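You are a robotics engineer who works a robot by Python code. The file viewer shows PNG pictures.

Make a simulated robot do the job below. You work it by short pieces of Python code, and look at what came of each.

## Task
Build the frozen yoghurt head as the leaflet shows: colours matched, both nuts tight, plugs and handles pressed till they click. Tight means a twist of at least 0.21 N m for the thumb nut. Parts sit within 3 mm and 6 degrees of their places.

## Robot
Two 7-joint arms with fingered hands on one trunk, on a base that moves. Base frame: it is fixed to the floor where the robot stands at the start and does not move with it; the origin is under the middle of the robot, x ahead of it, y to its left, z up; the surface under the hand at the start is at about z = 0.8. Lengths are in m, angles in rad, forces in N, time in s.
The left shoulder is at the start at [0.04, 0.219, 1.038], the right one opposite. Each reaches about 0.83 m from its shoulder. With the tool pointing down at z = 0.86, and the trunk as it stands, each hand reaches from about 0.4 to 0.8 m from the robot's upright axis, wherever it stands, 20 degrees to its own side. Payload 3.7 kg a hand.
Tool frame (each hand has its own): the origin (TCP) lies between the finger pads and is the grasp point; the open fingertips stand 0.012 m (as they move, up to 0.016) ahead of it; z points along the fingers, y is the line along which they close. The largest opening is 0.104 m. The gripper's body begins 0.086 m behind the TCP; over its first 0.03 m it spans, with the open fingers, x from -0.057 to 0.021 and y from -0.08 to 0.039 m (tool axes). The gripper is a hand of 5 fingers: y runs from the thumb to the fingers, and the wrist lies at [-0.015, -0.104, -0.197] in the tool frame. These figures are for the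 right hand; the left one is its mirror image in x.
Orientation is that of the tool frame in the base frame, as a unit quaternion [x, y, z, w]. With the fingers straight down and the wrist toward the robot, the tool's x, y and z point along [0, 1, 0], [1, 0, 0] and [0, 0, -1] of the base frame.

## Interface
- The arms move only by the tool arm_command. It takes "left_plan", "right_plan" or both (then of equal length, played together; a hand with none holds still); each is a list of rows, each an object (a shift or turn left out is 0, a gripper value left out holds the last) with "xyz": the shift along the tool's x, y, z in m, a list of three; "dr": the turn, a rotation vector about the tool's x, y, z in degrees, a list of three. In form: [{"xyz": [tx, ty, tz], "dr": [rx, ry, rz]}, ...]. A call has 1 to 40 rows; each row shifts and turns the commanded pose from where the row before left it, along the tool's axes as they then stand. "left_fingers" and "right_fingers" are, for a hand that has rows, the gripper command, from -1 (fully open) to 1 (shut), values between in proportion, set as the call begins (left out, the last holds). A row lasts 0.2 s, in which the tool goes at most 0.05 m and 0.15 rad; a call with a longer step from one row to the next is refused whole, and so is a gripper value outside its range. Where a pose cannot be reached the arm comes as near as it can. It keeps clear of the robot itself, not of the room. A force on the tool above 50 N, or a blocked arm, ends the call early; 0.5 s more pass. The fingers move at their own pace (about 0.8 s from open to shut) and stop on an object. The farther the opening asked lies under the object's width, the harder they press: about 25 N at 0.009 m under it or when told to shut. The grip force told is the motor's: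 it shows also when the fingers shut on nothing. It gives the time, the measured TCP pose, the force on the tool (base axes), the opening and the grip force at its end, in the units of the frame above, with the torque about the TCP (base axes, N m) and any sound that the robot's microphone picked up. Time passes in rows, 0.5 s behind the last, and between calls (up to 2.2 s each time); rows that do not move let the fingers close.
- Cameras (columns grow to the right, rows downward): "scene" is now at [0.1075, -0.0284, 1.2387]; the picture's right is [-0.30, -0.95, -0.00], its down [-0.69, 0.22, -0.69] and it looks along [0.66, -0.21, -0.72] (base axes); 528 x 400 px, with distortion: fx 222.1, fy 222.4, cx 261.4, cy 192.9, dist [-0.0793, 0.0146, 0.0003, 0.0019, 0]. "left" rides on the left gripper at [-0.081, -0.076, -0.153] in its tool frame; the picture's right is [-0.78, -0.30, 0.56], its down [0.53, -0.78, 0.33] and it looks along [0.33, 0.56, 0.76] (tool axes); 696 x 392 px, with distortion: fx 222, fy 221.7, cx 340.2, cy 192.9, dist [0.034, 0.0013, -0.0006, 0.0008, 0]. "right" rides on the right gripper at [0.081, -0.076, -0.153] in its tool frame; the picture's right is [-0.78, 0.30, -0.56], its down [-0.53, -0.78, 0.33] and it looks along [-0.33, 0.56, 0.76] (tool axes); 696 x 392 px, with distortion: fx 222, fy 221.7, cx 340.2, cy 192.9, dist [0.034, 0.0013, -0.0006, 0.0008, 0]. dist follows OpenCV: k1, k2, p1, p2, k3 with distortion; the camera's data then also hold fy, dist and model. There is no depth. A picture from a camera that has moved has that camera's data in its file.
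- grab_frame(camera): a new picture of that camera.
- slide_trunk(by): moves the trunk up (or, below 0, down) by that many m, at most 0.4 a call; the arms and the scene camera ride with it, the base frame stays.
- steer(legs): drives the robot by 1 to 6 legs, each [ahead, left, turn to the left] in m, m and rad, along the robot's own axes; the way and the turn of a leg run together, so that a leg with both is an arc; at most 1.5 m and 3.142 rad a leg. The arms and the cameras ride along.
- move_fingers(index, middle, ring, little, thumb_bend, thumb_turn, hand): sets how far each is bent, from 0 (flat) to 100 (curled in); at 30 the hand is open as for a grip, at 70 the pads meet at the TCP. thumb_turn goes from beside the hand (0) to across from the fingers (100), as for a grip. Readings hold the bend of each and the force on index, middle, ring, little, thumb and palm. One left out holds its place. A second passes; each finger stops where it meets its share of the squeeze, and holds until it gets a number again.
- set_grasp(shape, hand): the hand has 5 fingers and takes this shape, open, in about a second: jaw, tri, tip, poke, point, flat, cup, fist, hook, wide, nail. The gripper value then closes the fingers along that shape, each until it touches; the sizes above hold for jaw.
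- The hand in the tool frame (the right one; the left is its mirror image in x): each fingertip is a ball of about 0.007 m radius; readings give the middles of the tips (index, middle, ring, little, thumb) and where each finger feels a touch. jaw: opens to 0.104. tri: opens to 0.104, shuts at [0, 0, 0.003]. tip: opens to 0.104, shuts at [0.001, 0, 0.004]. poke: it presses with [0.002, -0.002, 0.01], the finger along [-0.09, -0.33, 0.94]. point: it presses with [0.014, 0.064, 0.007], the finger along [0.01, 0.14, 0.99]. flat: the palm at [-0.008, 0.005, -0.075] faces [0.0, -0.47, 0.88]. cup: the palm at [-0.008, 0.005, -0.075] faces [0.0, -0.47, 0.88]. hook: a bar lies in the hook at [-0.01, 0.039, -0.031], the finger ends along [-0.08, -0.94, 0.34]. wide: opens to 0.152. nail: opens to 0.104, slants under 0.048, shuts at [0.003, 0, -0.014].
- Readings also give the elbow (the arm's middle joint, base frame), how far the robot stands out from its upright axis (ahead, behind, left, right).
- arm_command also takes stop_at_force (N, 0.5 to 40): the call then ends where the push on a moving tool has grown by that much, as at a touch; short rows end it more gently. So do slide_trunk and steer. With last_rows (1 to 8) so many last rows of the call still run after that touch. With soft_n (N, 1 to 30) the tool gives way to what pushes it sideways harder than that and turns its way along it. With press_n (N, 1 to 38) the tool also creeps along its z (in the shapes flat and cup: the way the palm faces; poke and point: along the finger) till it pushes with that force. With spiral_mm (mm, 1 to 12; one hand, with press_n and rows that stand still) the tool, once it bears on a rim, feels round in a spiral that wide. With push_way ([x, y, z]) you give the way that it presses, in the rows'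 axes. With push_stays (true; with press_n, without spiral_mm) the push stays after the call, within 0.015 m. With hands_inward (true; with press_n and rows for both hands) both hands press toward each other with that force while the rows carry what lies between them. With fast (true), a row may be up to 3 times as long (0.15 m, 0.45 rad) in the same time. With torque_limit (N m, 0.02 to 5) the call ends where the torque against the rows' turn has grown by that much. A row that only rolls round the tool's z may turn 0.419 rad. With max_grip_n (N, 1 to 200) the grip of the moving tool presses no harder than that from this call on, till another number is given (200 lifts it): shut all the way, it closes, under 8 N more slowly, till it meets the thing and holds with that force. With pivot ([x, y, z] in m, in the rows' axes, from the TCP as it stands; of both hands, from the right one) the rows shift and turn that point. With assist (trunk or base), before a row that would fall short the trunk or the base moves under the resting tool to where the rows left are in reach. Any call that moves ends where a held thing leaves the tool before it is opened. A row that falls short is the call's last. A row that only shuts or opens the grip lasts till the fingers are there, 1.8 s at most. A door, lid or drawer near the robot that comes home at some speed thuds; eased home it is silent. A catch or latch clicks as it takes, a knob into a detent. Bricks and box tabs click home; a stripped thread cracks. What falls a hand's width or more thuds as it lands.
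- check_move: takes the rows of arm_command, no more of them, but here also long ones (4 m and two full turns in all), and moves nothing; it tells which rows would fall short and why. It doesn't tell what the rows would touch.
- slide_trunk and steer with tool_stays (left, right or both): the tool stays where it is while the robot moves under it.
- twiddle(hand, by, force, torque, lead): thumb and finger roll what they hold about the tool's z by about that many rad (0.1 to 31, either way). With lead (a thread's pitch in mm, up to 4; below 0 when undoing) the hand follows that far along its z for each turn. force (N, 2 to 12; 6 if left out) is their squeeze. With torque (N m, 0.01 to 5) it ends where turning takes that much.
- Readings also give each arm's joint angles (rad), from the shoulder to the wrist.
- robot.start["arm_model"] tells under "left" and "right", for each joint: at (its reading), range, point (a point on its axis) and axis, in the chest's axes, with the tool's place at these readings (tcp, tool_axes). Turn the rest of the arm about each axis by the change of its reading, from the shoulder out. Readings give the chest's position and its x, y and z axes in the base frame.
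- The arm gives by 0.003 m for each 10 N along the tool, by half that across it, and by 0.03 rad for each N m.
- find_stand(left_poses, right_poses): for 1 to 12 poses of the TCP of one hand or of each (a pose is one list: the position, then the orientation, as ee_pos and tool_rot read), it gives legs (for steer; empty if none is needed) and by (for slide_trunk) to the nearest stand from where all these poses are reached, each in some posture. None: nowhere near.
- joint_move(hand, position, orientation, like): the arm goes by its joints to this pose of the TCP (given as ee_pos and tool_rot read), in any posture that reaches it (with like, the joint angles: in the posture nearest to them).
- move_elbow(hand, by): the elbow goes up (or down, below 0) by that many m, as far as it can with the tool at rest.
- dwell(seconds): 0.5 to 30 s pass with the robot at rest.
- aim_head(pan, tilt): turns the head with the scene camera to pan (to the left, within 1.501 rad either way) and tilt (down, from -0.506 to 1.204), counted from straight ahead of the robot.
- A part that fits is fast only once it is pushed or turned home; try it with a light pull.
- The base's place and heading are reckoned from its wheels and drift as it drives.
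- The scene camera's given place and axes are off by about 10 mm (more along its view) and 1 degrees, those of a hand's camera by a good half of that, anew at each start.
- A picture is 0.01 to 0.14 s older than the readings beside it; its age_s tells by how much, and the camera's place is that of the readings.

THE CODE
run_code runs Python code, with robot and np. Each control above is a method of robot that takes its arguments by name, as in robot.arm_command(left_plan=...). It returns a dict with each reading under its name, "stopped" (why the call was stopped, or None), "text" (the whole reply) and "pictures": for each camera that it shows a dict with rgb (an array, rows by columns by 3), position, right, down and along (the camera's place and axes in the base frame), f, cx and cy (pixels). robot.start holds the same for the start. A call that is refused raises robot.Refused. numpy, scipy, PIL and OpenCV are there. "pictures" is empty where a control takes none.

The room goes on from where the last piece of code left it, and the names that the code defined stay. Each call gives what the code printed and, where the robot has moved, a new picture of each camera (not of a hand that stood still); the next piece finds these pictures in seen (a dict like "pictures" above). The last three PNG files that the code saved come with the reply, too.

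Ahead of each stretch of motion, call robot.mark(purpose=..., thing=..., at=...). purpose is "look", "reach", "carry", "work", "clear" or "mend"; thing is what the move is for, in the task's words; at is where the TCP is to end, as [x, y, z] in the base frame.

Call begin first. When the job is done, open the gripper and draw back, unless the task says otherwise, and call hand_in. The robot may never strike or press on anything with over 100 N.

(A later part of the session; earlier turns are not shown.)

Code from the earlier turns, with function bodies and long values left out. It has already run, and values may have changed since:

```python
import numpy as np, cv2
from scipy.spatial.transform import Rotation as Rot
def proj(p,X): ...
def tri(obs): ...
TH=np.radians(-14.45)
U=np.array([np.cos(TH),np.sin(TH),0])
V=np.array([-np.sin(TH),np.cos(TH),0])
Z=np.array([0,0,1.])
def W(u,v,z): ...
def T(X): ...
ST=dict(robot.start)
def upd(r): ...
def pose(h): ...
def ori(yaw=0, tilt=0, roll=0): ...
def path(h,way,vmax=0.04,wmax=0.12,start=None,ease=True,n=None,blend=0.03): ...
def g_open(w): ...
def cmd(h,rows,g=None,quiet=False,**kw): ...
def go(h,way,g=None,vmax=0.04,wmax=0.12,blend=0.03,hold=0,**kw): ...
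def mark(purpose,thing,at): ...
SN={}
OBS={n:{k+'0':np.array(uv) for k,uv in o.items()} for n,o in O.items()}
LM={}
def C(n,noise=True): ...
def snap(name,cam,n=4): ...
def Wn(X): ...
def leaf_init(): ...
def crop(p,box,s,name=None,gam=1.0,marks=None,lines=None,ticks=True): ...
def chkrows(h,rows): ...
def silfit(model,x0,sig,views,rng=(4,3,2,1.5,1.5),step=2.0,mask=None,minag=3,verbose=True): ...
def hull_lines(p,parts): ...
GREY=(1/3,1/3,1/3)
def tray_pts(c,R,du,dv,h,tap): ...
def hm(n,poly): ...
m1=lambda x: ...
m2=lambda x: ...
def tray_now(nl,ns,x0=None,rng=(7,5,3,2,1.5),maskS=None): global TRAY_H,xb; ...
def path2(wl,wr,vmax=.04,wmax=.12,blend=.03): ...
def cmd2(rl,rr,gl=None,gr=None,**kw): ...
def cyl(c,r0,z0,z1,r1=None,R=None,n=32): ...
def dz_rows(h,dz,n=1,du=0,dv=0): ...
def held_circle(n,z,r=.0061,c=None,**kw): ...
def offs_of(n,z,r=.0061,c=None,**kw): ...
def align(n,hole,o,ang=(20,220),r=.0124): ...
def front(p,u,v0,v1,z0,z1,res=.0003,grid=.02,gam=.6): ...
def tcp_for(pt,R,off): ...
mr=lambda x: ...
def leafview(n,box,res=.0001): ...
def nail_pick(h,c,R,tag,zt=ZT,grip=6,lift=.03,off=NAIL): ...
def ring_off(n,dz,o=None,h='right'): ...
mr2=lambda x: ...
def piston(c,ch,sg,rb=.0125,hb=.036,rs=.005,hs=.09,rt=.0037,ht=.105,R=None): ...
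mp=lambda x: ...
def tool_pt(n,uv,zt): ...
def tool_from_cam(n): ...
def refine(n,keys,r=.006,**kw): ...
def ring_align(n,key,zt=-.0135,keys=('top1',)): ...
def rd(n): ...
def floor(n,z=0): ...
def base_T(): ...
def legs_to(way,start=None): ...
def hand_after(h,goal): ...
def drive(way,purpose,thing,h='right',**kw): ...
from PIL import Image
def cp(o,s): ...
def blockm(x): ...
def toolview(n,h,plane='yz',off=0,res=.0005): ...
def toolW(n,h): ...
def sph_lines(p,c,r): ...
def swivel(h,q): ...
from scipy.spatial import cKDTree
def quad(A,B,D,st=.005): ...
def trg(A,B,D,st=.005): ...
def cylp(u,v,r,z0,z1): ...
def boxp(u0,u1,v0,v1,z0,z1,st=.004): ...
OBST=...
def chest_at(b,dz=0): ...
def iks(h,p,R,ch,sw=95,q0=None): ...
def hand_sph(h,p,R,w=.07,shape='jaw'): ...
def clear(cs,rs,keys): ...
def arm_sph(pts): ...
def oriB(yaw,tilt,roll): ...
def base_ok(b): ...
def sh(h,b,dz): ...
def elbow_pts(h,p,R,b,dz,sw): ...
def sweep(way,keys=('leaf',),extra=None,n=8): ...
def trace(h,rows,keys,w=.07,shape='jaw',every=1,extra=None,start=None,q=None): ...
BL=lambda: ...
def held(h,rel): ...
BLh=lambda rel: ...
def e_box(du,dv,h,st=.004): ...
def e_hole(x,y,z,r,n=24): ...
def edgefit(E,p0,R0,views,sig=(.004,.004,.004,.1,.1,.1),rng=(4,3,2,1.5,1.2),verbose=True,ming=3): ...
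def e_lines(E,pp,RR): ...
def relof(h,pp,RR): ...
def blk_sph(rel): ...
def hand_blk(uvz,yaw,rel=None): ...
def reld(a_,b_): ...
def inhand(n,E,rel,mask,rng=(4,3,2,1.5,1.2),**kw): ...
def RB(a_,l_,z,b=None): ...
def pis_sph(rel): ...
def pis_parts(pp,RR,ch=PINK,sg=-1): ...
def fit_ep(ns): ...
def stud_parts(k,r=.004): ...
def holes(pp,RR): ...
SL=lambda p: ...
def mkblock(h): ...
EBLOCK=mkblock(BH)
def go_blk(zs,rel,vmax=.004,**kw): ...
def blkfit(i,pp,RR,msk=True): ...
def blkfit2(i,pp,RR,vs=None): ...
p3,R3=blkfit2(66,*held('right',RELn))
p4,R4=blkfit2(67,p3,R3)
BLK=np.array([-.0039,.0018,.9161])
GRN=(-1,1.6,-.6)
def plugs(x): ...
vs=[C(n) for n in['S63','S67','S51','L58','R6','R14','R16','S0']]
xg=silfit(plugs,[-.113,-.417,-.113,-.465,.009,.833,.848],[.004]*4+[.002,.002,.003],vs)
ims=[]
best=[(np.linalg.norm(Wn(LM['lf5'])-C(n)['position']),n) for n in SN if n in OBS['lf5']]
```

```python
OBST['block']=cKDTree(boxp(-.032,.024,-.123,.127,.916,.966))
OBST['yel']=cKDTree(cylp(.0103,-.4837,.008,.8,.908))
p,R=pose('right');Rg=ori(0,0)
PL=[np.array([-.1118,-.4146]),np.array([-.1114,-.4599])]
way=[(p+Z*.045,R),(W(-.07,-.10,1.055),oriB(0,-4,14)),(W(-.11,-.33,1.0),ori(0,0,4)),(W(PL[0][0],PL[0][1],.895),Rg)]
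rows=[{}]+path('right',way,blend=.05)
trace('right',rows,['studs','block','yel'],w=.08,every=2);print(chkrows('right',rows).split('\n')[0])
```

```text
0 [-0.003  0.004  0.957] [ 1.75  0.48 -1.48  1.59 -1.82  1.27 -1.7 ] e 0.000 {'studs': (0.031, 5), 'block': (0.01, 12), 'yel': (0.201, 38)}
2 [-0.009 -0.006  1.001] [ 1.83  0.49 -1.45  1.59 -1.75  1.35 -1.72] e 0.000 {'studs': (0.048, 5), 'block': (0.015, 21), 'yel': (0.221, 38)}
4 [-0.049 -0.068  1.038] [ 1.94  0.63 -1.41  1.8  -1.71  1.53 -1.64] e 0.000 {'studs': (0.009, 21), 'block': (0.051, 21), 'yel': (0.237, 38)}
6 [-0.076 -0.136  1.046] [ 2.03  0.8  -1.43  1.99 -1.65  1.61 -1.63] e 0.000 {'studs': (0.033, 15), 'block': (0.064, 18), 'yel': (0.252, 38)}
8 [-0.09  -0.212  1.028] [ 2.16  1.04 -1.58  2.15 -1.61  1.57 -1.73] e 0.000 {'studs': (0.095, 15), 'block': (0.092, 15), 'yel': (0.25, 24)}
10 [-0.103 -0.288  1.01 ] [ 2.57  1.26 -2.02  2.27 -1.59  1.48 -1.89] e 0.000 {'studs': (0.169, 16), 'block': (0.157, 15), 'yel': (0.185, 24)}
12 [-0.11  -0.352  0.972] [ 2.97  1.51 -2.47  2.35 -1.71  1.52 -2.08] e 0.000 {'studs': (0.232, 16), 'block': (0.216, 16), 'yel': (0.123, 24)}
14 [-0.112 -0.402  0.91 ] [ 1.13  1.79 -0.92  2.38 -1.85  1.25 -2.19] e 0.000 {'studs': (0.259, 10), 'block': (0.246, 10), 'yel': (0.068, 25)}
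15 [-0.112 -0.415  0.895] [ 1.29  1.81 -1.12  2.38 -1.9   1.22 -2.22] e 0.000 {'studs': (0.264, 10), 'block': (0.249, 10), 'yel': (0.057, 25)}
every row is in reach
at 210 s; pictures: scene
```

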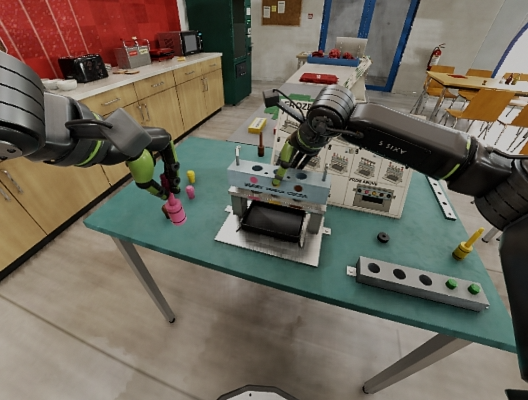

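```python
way=[(p+Z*.055,R),(W(-.085,-.075,1.062),oriB(0,-4,14)),(W(-.11,-.31,1.0),ori(0,0,4)),(W(PL[0][0],PL[0][1],.885),Rg)]
rows=[{}]*2+path('right',way,blend=.045)
trace('right',rows[:9],['studs','block'],w=.08,every=1)
mark('clear','head block',way[0][0])
r=cmd('right',rows[:2],g=g_open(.078))
mark('reach','green plug',W(PL[0][0],PL[0][1],.8455))
r=cmd('right',rows[2:])
upd(robot.set_grasp(shape='tri',hand='right'))
snap('R68','right');snap('S68','scene');snap('L68','left')
for n in['S68','L68']: refine(n,[])
p5,R5=edgefit(EBLOCK,p4,R4,[C('S68'),C('L68')],rng=(2,1.5,1.2));holes(p5,R5)
def plug1(x): return [(cyl((x[0],x[1],0),.0084,.834,.8455),GRN,-1),(cyl((x[0],x[1],0),.0084,.8455,.8475,r1=.0066),GRN,-1)]
p=C('R68');uv=proj(p,W(*PL[0],.84));crop(p,(uv[0]-90,uv[1]-80,uv[0]+90,uv[1]+70),6,'/tmp/a.png',lines=hull_lines(p,plug1(PL[0])+plug1(PL[1])));
```

```text
0 [-0.003  0.004  0.957] [ 1.75  0.48 -1.48  1.59 -1.82  1.27 -1.7 ] e 0.000 {'studs': (0.031, 5), 'block': (0.01, 12)}
1 [-0.003  0.004  0.957] [ 1.75  0.48 -1.48  1.59 -1.82  1.27 -1.7 ] e 0.000 {'studs': (0.031, 5), 'block': (0.01, 12)}
2 [-0.003  0.004  0.976] [ 1.78  0.48 -1.47  1.57 -1.78  1.29 -1.72] e 0.000 {'studs': (0.038, 5), 'block': (0.01, 15)}
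3 [-0.008 -0.001  1.006] [ 1.84  0.48 -1.45  1.56 -1.73  1.34 -1.74] e 0.000 {'studs': (0.053, 5), 'block': (0.019, 21)}
4 [-0.03  -0.022  1.028] [ 1.89  0.51 -1.42  1.66 -1.73  1.45 -1.68] e 0.000 {'studs': (0.04, 24), 'block': (0.038, 21)}
5 [-0.056 -0.047  1.044] [ 1.93  0.56 -1.39  1.77 -1.71  1.55 -1.61] e 0.000 {'studs': (0.025, 24), 'block': (0.056, 21)}
6 [-0.076 -0.074  1.054] [ 1.97  0.61 -1.36  1.87 -1.69  1.64 -1.56] e 0.000 {'studs': (0.03, 21), 'block': (0.068, 21)}
7 [-0.088 -0.107  1.053] [ 2.    0.7  -1.37  1.96 -1.66  1.66 -1.56] e 0.000 {'studs': (0.039, 18), 'block': (0.069, 18)}
8 [-0.092 -0.144  1.044] [ 2.03  0.82 -1.4   2.05 -1.64  1.65 -1.6 ] e 0.000 {'studs': (0.046, 15), 'block': (0.065, 15)}
right T [-0.0021  0.0039  0.9573] F [-0.2, -0.2, -0.1] M [0.0, 0.0, 0.0] w 0.0783 gf 0.0 ff [0.0, 0.1, 0.1, 0.1, 0.0, 0.0]
stopped: None | time: 212.9 | right joints allow a turn about the tool's z of: [1.571, -0.873]
right T [-0.1139 -0.4134  0.8833] F [0.4, -0.6, 0.4] M [-0.02, 0.0, 0.0] w 0.0779 gf 0.1 ff [0.0, 0.0, 0.1, 0.0, 0.1, 0.0]
stopped: None | time: 217.2 | right joints allow a turn about the tool's z of: [5.411, -0.524]
S68 refined on 22 [ 0.2 -0.1 -0.1 -0.4  0.  -0.2]
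L68 refined on 7 [-0.1 -0.5 -0.5 -0.   1.1 -1.1]
pos [-0.0048  0.002   0.9163] rot(u,v,z) deg [-0.08 -0.26  0.38] sd [0.2  0.1  0.14] [0.1  0.12 0.14] pts 743 inl 673
studLt hole - stud mm [ -1.3   0.6 -95.6]
studRt hole - stud mm [ -0.8   0.5 -95.3]
/tmp/a.png origin 232 163 scale 6
at 218 s; pictures: scene, right, a.png
```

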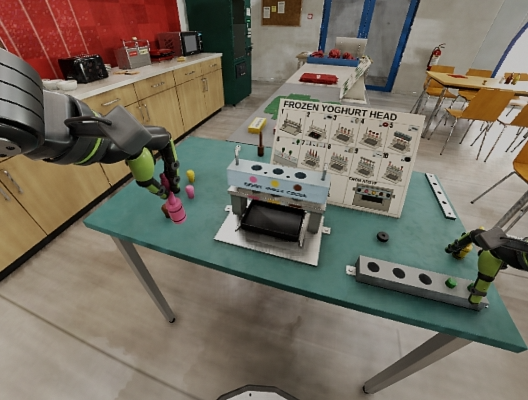

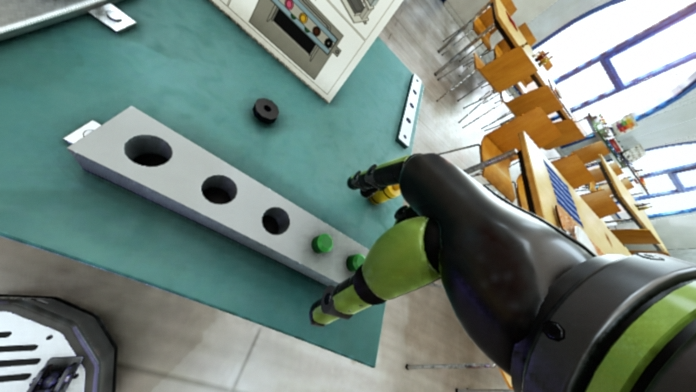

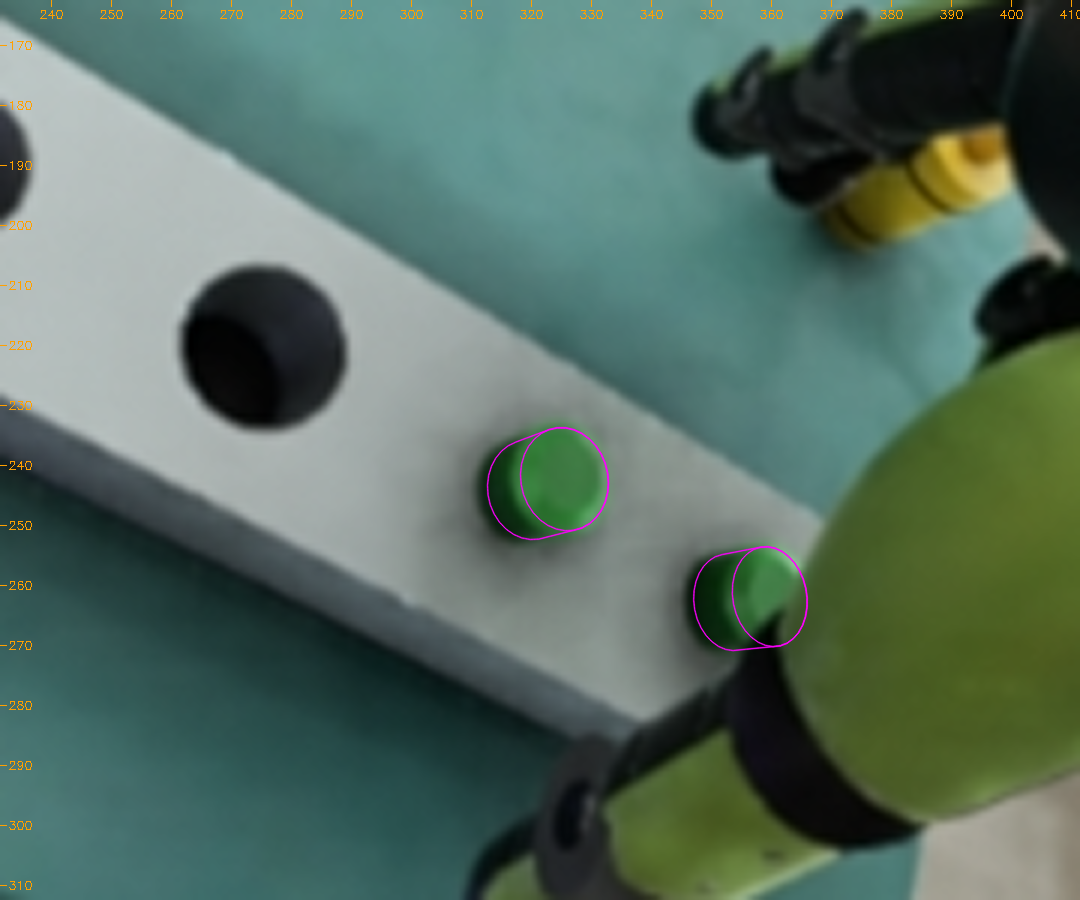

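```python
def plugm(x,z0=.8335): return [(np.r_[cyl((x[0],x[1],0),.0085,z0,z0+.012),cyl((x[0],x[1],0),.0085,z0+.012,z0+.014,r1=.0066)],GRN,-1)]
def approach_plug(n,c0,tag):
    x=silfit(plugm,c0,[.004,.004],[C(n)],rng=(4,3,2,1.5));pt,Rt=tool_from_cam(n);p,R=pose('right')
    tgt=tcp_for((x[0],x[1],.8335+.0075),Rg,[0,.0008,.0038])+(p-pt)
    r=go('right',[(tgt+Z*.02,Rg),(tgt-Z*.001,Rg)],g=g_open(.032),vmax=.009,blend=.006,stop_at_force=2.5)
    snap(tag,'right');x=silfit(plugm,x,[.004,.004],[C(tag)],rng=(3,2,1.5));pt,Rt=tool_from_cam(tag)
    print('plug bottom in tool',np.round(Rt.inv().apply(W(x[0],x[1],.8335)-pt),4),ST['right_fingertips'])
    p=C(tag);crop(p,(280,180,400,290),8,'/tmp/a.png',lines=hull_lines(p,plugm(x)));return x
x1=approach_plug('R68',PL[0],'R69')
```

```text
fit [-0.1119 -0.4143] 
  sd [0.0002 0.0001] pts 32 inl 27
right T [-0.1121 -0.4147  0.8465] F [-0.6, 0.0, 1.6] M [0.0, -0.01, 0.02] w 0.0318 gf 0.0 ff [0.8, 1.0, 0.1, 0.0, 0.0, 0.0]
stopped: stopped in row 6 (right hand): the force on the tool changed by as much as was asked; the commanded pose now lies on the row's line, as far along as the tool got | time: 220.5 | right joints allow a turn about the tool's z of: [5.585, -0.524] | stopped in row 6 (right hand): the force on the tool changed by as much as was asked; the commanded pose now lies on the row's line, as far along as the tool got
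fit [-0.1109 -0.4149] 
  sd [0.0002 0.0002] pts 37 inl 22
plug bottom in tool [0.0002 0.0006 0.012 ] [[0.0098, 0.0227, 0.0036], [-0.009, 0.0227, 0.0035], [-0.0248, -0.0065, -0.0557], [-0.0359, -0.0075, -0.0619], [-0.0001, -0.025, 0.0029]]
/tmp/a.png origin 280 180 scale 8
at 221 s; pictures: scene, right, a.png
```

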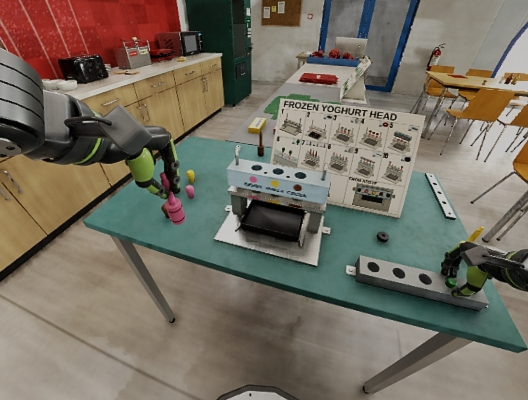

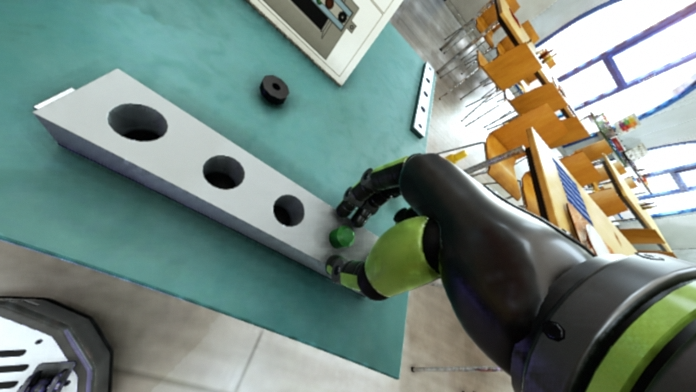

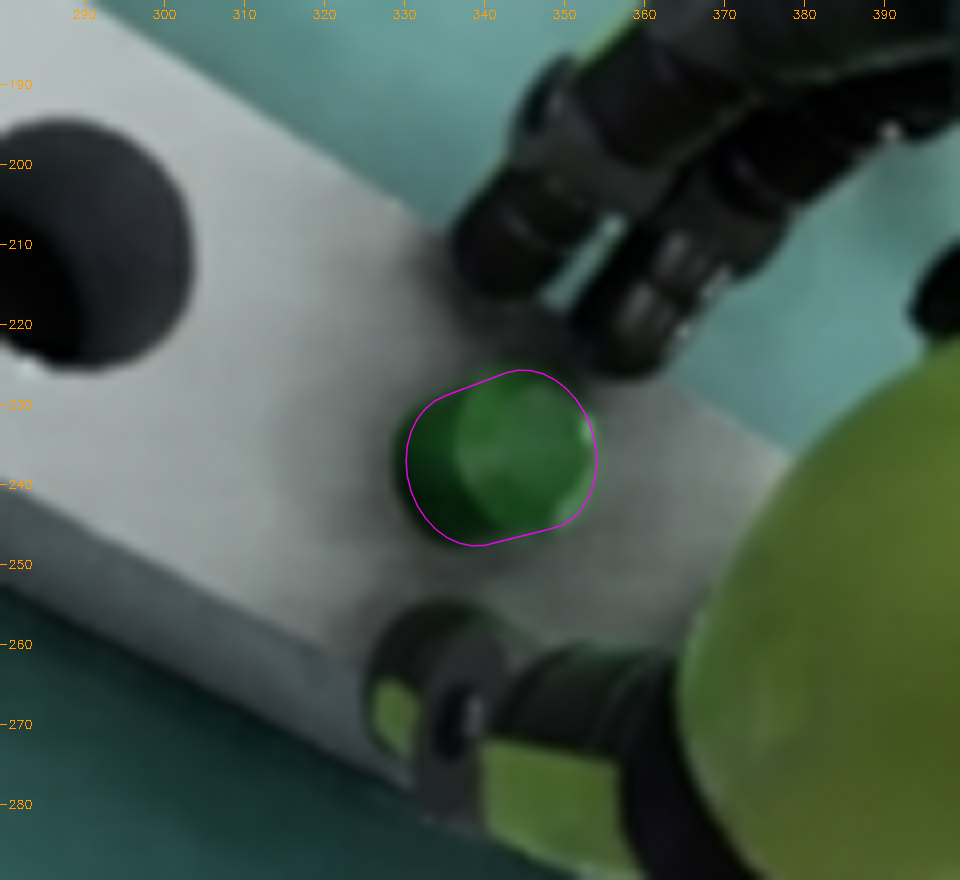

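```python
r=cmd('right',dz_rows('right',.0004,1)+[{}],g=1.0,max_grip_n=14)
print(ST['right_fingertips'],r.get('right_touch'))
snap('R70','right')
p=C('R70');crop(p,(280,180,400,290),8,'/tmp/a.png',gam=.7,lines=hull_lines(p,plugm(x1)));
```

```text
right T [-0.1136 -0.415   0.8464] F [0.0, -0.4, 3.2] M [-0.02, -0.01, 0.02] w 0.0118 gf 0.2 ff [0.6, 1.2, 0.0, 0.0, 0.3, 0.0]
stopped: None | time: 221.6 | right joints allow a turn about the tool's z of: [5.411, -0.524]
[[0.0094, 0.0131, 0.0045], [-0.0088, 0.0104, 0.0041], [-0.0248, -0.0065, -0.0557], [-0.0359, -0.0075, -0.0619], [-0.0003, -0.0199, 0.0041]] [[0.0067, 0.0069, 0.0032], [-0.0047, 0.0057, 0.005], None, None, None]
/tmp/a.png origin 280 180 scale 8
at 222 s; pictures: scene, right, a.png
```

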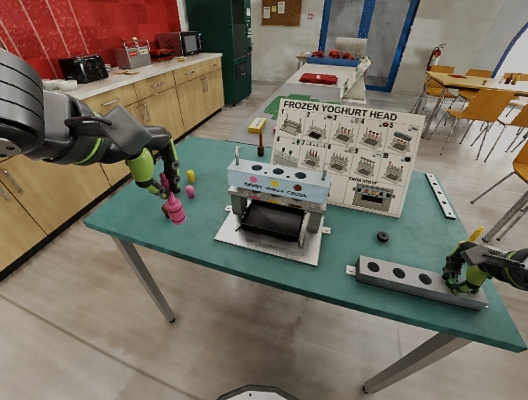

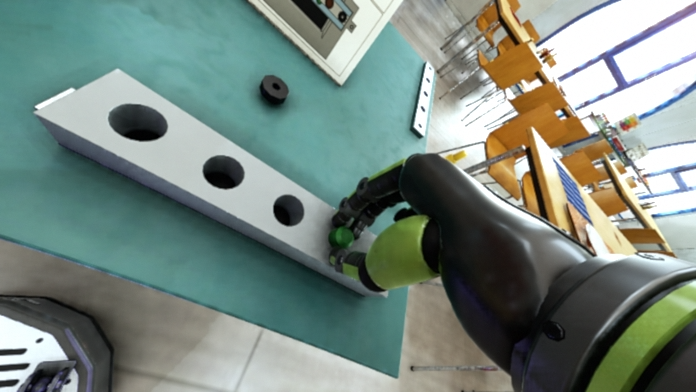

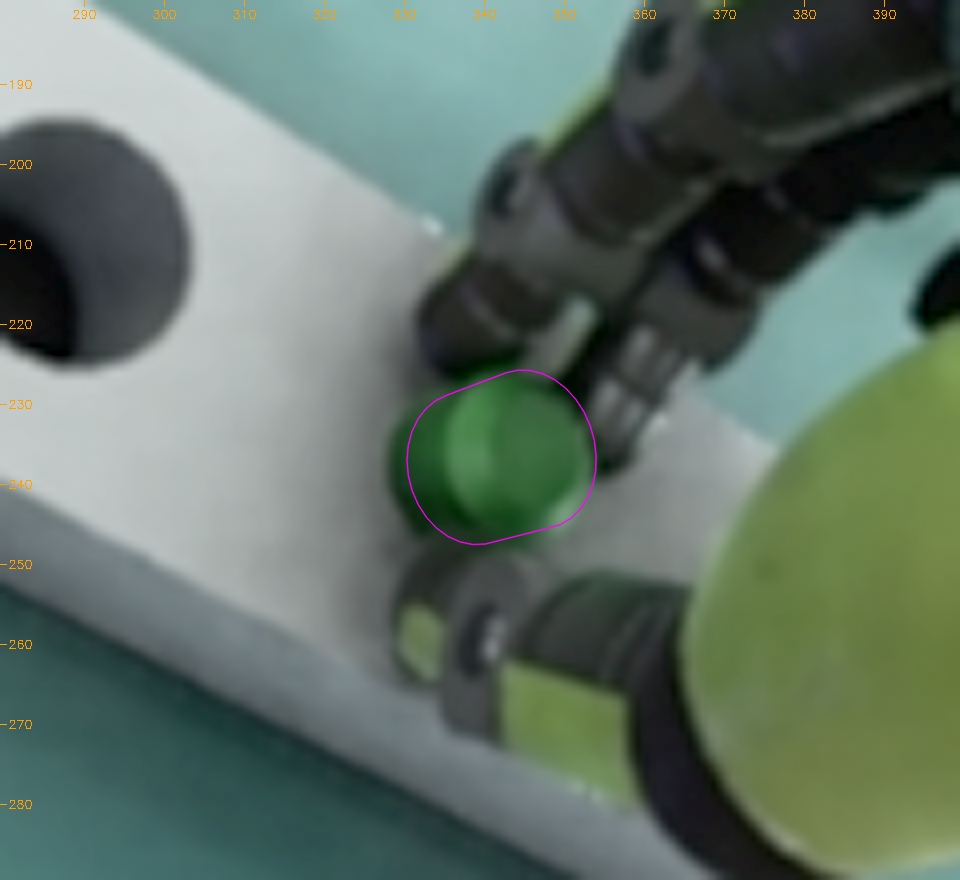

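```python
r=cmd('right',dz_rows('right',.0006,1)+[{}]*3,g=1.0)
print(ST['right_fingertips'],r.get('right_touch'))
snap('R71','right')
p=C('R71');crop(p,(280,180,400,290),8,'/tmp/a.png',gam=.7,lines=hull_lines(p,plugm(x1)));
```

```text
right T [-0.1123 -0.414   0.8471] F [-0.2, -1.9, 0.1] M [-0.02, -0.01, -0.01] w 0.0093 gf 14.3 ff [7.7, 5.7, 0.0, 0.0, 12.8, 0.0]
stopped: None | time: 222.8 | right joints allow a turn about the tool's z of: [5.411, -0.524]
[[0.0089, 0.011, 0.0037], [-0.0101, 0.0077, 0.0033], [-0.0247, -0.0071, -0.0632], [-0.0357, -0.0083, -0.0676], [-0.0015, -0.0145, 0.0027]] [[0.0064, 0.0077, 0.004], [-0.0059, 0.0044, 0.0051], None, None, [0.0, -0.0079, 0.0029]]
/tmp/a.png origin 280 180 scale 8
at 223 s; pictures: scene, a.png
```

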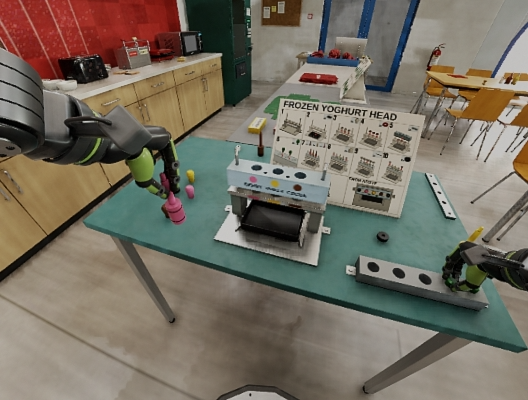

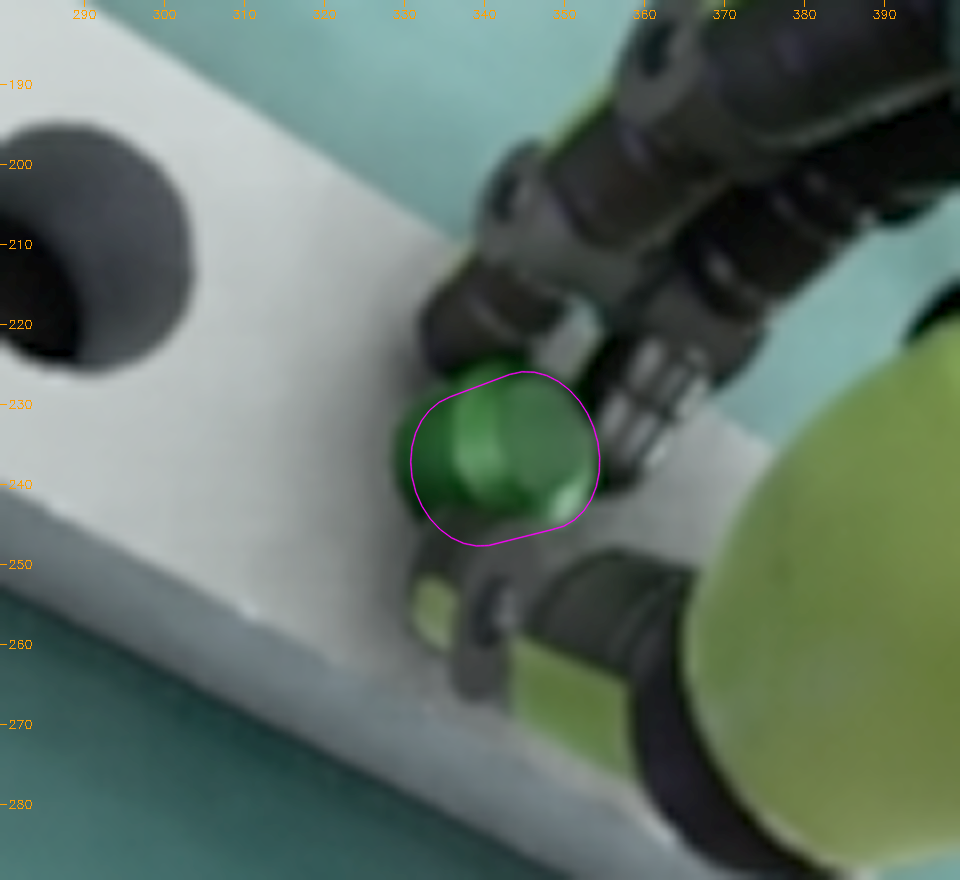

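```python
PH=[BLK[:2]+np.array([-.015,.0275]),BLK[:2]+np.array([-.015,-.0275])]
def carry_plug(k,mid=None):
    p,R=pose('right')
    way=[(p+Z*.06,R),(W(-.10,-.28,1.0),Rg),(W(-.07,-.10,1.045),Rg),(W(PH[k][0],PH[k][1],1.03),Rg),(W(PH[k][0],PH[k][1],1.004),Rg)]
    rows=dz_rows('right',.02,2)+path('right',way,blend=.04,start=(p+Z*.02,R))
    return rows
def plg_sph(p,R): return np.array([T(p+R.apply([0,0,.02]))]),np.array([.012])
rows=carry_plug(0);trace('right',rows,['studs','block'],w=.016,shape='tri',every=2,extra=plg_sph)
mark('carry','green plug',W(PH[0][0],PH[0][1],.979))
r=cmd('right',rows);print(ST['right_fingertips'],r.get('right_touch'))
snap('R72','right');snap('S72','scene');snap('L72','left')
def three(i,X,s=10,w=(55,40,40),lines=None,gam=.8,cams='RSL',f='/tmp/a.png'):
    ims=[]
    for c_,w_ in zip(cams,w):
        p=C(c_+str(i));uv=proj(p,X).astype(int);H_,W_=p['rgb'].shape[:2];x0=int(np.clip(uv[0]-w_,0,W_-2*w_));y0=int(np.clip(uv[1]-w_,0,H_-2*w_))
        sc=max(1,int(560/(2*w_)));im=crop(p,(x0,y0,x0+2*w_,y0+2*w_),sc,None,gam=gam,lines=lines(p) if lines else None);print(c_,'origin',x0,y0,'scale',sc,end='; ')
        o=np.zeros((560,560,3),np.uint8);o[:im.shape[0],:im.shape[1]]=im;ims.append(o)
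    Image.fromarray(np.hstack(ims)).save(f);print()
three(72,W(PH[0][0],PH[0][1],.98),w=(56,28,35))
```

```text
0 [-0.112 -0.414  0.857] [ 1.62  1.79 -1.56  2.4  -2.04  1.21 -2.2 ] e 0.000 {'studs': (0.26, 10), 'block': (0.238, 10)}
2 [-0.112 -0.414  0.887] [ 1.39  1.8  -1.23  2.38 -1.93  1.24 -2.22] e 0.000 {'studs': (0.262, 10), 'block': (0.246, 10)}
4 [-0.108 -0.365  0.941] [ 2.97  1.56 -2.56  2.37 -1.83  1.53 -2.1 ] e 0.000 {'studs': (0.237, 10), 'block': (0.225, 17)}
6 [-0.102 -0.3    0.986] [ 2.34  1.27 -1.84  2.31 -1.71  1.58 -1.89] e 0.000 {'studs': (0.179, 17), 'block': (0.166, 16)}
8 [-0.091 -0.227  1.013] [ 2.04  0.99 -1.47  2.18 -1.72  1.74 -1.75] e 0.000 {'studs': (0.113, 16), 'block': (0.105, 15)}
10 [-0.078 -0.151  1.032] [ 1.94  0.7  -1.35  2.   -1.77  1.85 -1.68] e 0.000 {'studs': (0.054, 16), 'block': (0.059, 35)}
12 [-0.06  -0.076  1.042] [ 1.9   0.45 -1.32  1.77 -1.86  1.88 -1.68] e 0.000 {'studs': (0.041, 18), 'block': (0.05, 35)}
14 [-0.03   0.001  1.033] [ 1.86  0.22 -1.34  1.47 -1.98  1.82 -1.75] e 0.000 {'studs': (0.071, 22), 'block': (0.035, 35)}
16 [-0.019  0.029  1.004] [ 1.81  0.14 -1.37  1.38 -2.04  1.77 -1.75] e 0.000 {'studs': (0.059, 15), 'block': (0.006, 35)}
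right T [-0.0167  0.029   1.0022] F [0.2, -0.3, -1.2] M [0.02, 0.02, -0.01] w 0.008 gf 14.0 ff [10.1, 8.9, 0.0, 0.0, 12.3, 0.0]
stopped: None | time: 227.4 | right joints allow a turn about the tool's z of: [1.047, -1.047]
[[0.0099, 0.01, 0.0034], [-0.0074, 0.0087, 0.0045], [-0.0253, -0.0043, -0.0641], [-0.0366, -0.0063, -0.0705], [-0.0001, -0.0143, 0.0031]] [[0.007, 0.008, 0.0046], [-0.0055, 0.0049, 0.0046], None, None, [0.0012, -0.0077, 0.0022]]
R origin 274 184 scale 5; S origin 238 139 scale 10; L origin 366 69 scale 8;
at 227 s; pictures: scene, right, a.png
```

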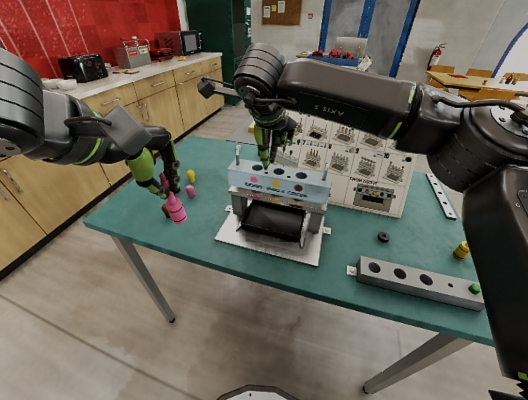

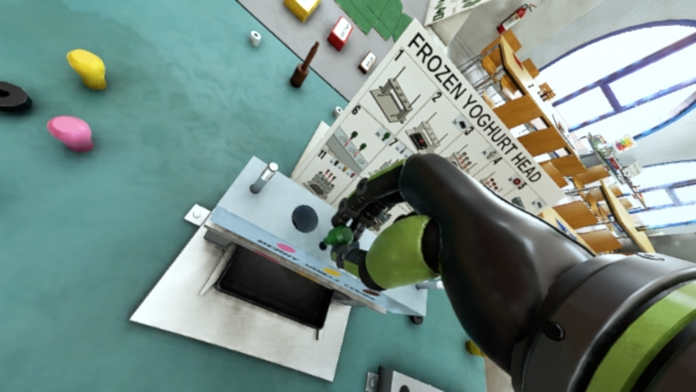

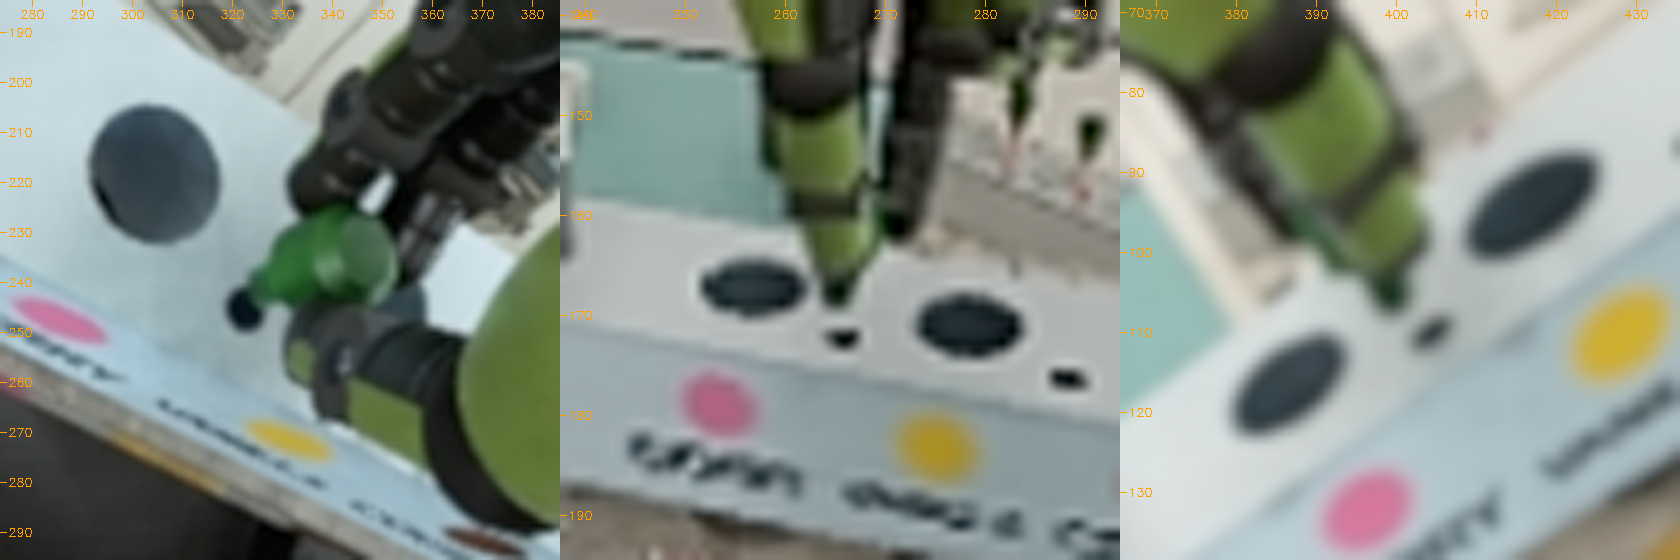

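```python
BLKT=np.array([-.0039,.0018,.9161]);BLKY=.33
def blkpose(): return W(*BLKT),Rot.from_euler('z',TH+np.radians(BLKY))
def onblk(x,y,z=.05): pp,RR=blkpose();return T(pp+RR.apply([x,y,z]))
def regcam(n,mask=None,E=None,verbose=True):
    p=hm(n,mask) if mask else C(n);pp,RR=blkpose();c0=pp+Z*.05
    Ec=[(P_-[0,0,.05],t,ns) for P_,t,ns in (E or EBLOCK)]
    p1,R1=edgefit(Ec,c0,RR,[p],sig=(.0007,.0007,.0007,.002,.002,.002),rng=(2.5,1.5,1.2),verbose=False)
    D=RR*R1.inv();q=dict(p);q['position']=c0+D.apply(p['position']-p1)
    for k in('right','down','along'): q[k]=D.apply(p[k])
    if verbose: print(n,'shift',np.round((T(c0)-T(p1))*1000,1),'rot',np.round(np.degrees(D.as_rotvec()),2))
    return q
RTRI=[[(330,220),(340,196),(372,165),(415,148),(445,152),(560,230),(695,260),(695,391),(500,391),(470,352),(438,285),(385,298),(350,284),(330,262),(322,238)]]
cR=regcam('R72',RTRI);cS=regcam('S72',[[(255,120),(282,120),(275,166),(262,170)]]);cL=regcam('L72',[[(360,60),(405,60),(405,108),(395,108)]])
def plugfull(x,L=.014):
    Rr=Rot.from_rotvec([x[3],x[4],0]);c_=x[:3]   # origin: underside of the head
    return [(np.r_[cyl(c_,.0089,0,.012,R=Rr),cyl(c_,.0089,.012,.0145,r1=.0064,R=Rr)],GRN,-1),(np.r_[cyl(c_,.0038,-L+.001,0,R=Rr),cyl(c_,.003,-L,-L+.001,R=Rr)],GRN,-1)]
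pt,Rt=tool_from_cam('R72');x0=np.r_[T(pt+Rt.apply([.0005,.0005,.013])),0,0]
crop(cR,(305,205,375,265),14,'/tmp/a.png',gam=.6,lines=hull_lines(cR,plugfull(x0)))
Image.fromarray(np.hstack([crop(cS,(252,150,282,180),20,None,gam=.6,lines=hull_lines(cS,plugfull(x0))),crop(cL,(382,86,412,116),20,None,gam=.6,lines=hull_lines(cL,plugfull(x0)))])).save('/tmp/b.png');print(x0,onblk(-.015,.0275))
```

```text
R72 shift [ 2.2 -0.3 -0.6] rot [ 0.06 -0.09 -0.04]
S72 shift [ 0.6 -0.6  0.1] rot [ 0.05  0.04 -0.05]
L72 shift [-0.  -0.6 -1.5] rot [ 0.07  0.07 -0.06]
/tmp/a.png origin 305 205 scale 14
[-0.0175  0.0288  0.9894  0.      0.    ] [-0.0191  0.0292  0.9661]
at 227 s; pictures: a.png, b.png
```

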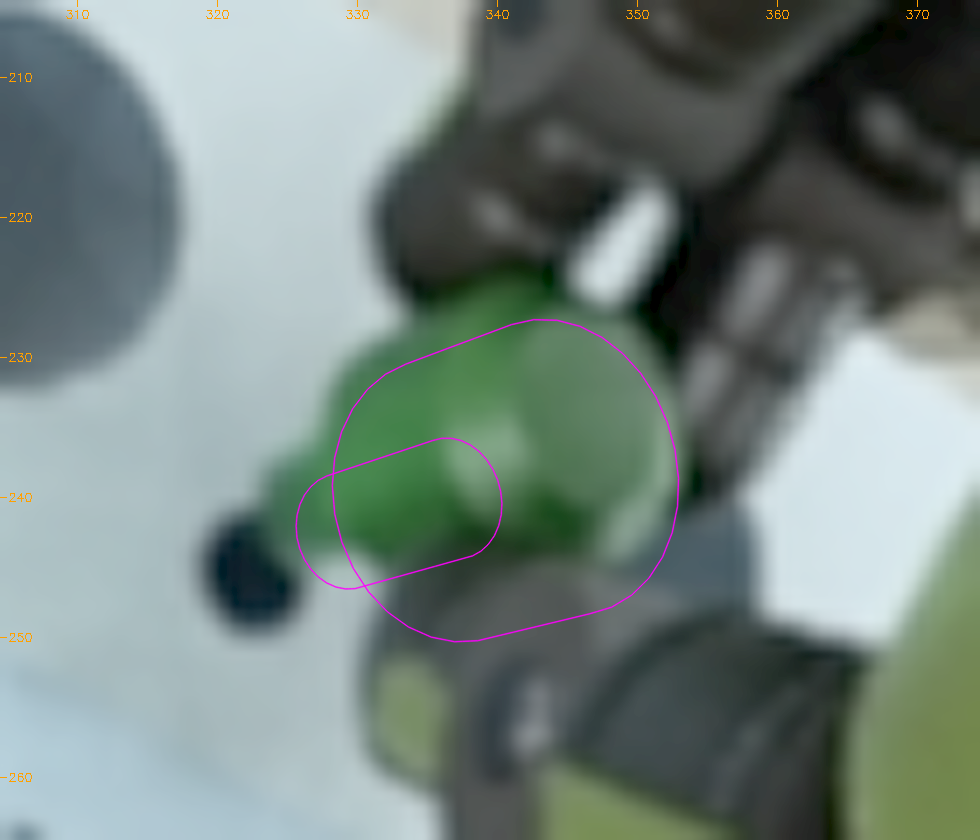

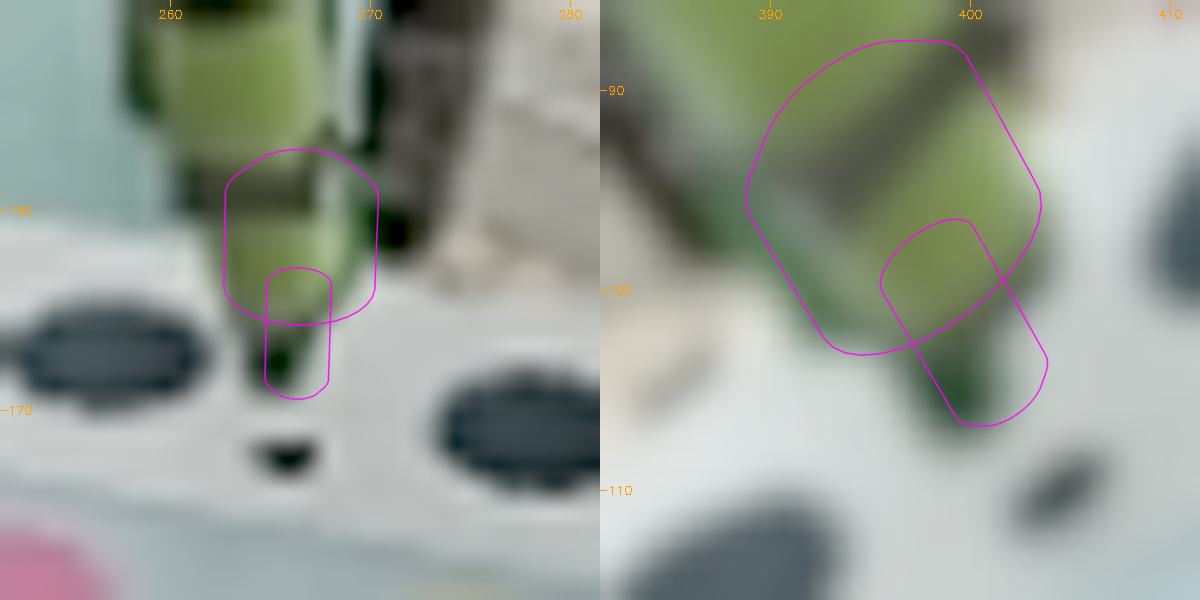

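```python
def wm(p,poly):
    q=dict(p);m=np.zeros(p['rgb'].shape[:2],np.uint8)
    for pl in poly: cv2.fillPoly(m,[np.array(pl,np.int32)],1)
    q['mask']=m>0;return q
X,res=tri([(cR,(326.8,241)),(cS,(265.2,167.5)),(cL,(399.3,105.2))]);print('tip',T(X),res)
def plugfit(x,L=None):
    P_=plugfull(x,L or x[5]);return [(P_[0][0],GRN,-1,[0]),(P_[1][0],GREY,1)]
vR=wm(cR,[[(332,243),(346,243),(346,260),(332,260)],[(319,241),(324,241),(326,250),(319,250)]]);vS=wm(cS,[[(255,150),(280,150),(280,164),(255,164)]]);vL=wm(cL,[[(380,85),(410,85),(410,101),(380,103)]])
for L0 in(.014,):
    xf=silfit(plugfit,[-.016,.0305,.9895,.1,0,L0],[.002,.002,.001,.15,.15,.002],[vR,vS,vL],rng=(3,2,1.5,1.2),step=1.0)
    Rr=Rot.from_rotvec([xf[3],xf[4],0]);print('tip',xf[:3]+Rr.apply([0,0,-xf[5]]),'lean',np.degrees(xf[3:5]))
ln=lambda p:hull_lines(p,plugfull(xf,xf[5]))+[Wn(xf[:3]+Rr.apply(np.c_[.0064*np.cos(np.linspace(0,6.3,30)),.0064*np.sin(np.linspace(0,6.3,30)),[.0145]*30]))]
crop(cR,(305,205,375,265),14,'/tmp/a.png',gam=.6,lines=ln(cR))
Image.fromarray(np.hstack([crop(cS,(252,150,282,180),20,None,gam=.6,lines=ln(cS)),crop(cL,(382,86,412,116),20,None,gam=.6,lines=ln(cL))])).save('/tmp/b.png')
```

```text
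tip [-0.0178  0.0319  0.9783] [array([ 0.6, -0.1]), array([-0.1,  0.1]), array([-0. ,  0.1])]
fit [-0.016   0.0305  0.9906  0.0751  0.0671  0.0153] 
  sd [0.0003 0.0003 0.0007 0.0276 0.0278 0.0007] pts 79 inl 65
tip [-0.017   0.0317  0.9753] lean [4.3011 3.8441]
/tmp/a.png origin 305 205 scale 14
at 227 s; pictures: a.png, b.png
```

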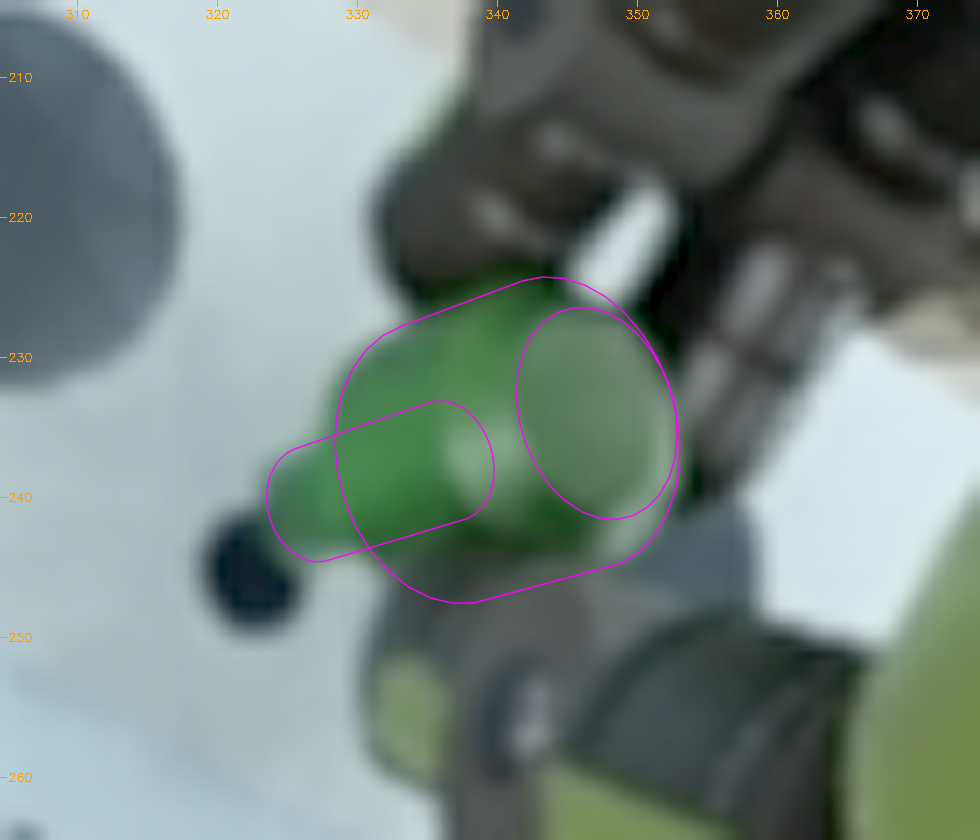

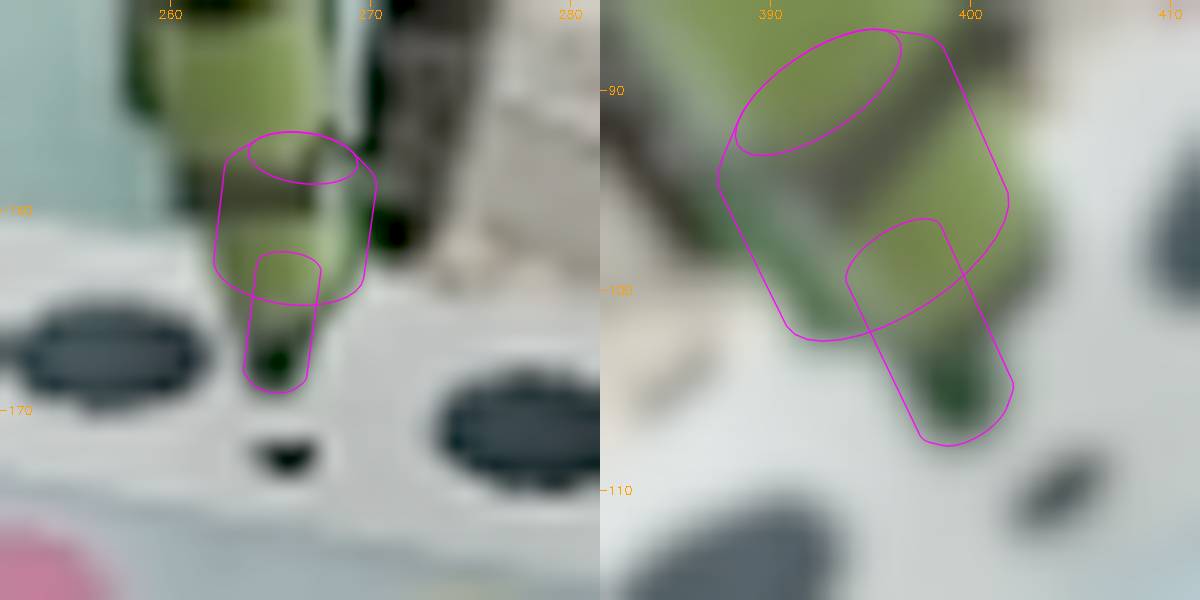

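```python
def feed(h,tipT,lean,holeT,gap=.002,depth=.015,f=4,k=.8,n1=2,n2=5,**kw):
    p,R=pose(h);D=Rot.from_rotvec(-k*(U*lean[0]+V*lean[1]));off=D.apply(p-W(*tipT));R1=D*R
    w1=(W(*holeT)+Z*gap+off,R1);w2=(w1[0]-Z*(gap+depth),R1)
    rows=path(h,[w1],n=n1,ease=False)+path(h,[w2],n=n2,start=w1,ease=False)
    r=cmd(h,rows,stop_at_force=f,**kw);print('went below the rim by',round(float((w1[0][2]-gap-pose(h)[0][2])*1000),1),'mm');return r
tipT=xf[:3]+Rr.apply([0,0,-xf[5]]);H1=onblk(-.015,.0275);H2=onblk(-.015,-.0275)
mark('work','green plug',W(H1[0],H1[1],.978))
r=feed('right',tipT,xf[3:5],H1,k=.7);print(r.get('right_touch'))
snap('R73','right');snap('S73','scene');snap('L73','left')
three(73,W(H1[0],H1[1],.972),w=(40,20,20),gam=.65)
```

```text
right T [-0.0205  0.0273  0.984 ] F [2.0, 0.3, -1.6] M [0.03, -0.01, 0.01] w 0.008 gf 14.3 ff [10.4, 8.5, 0.1, 0.0, 11.5, 0.1]
stopped: stopped in row 7 (right hand): the force on the tool changed by as much as was asked; the commanded pose now lies on the row's line, as far along as the tool got | time: 229.4 | right joints allow a turn about the tool's z of: [1.047, -1.047] | stopped in row 7 (right hand): the force on the tool changed by as much as was asked; the commanded pose now lies on the row's line, as far along as the tool got
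went below the rim by 9.1 mm
[[0.0064, 0.0088, 0.0044], [-0.0039, 0.005, 0.0048], None, None, [0.0012, -0.0086, 0.003]]
R origin 296 196 scale 7; S origin 246 150 scale 14; L origin 383 87 scale 14;
at 229 s; pictures: scene, right, a.png
```

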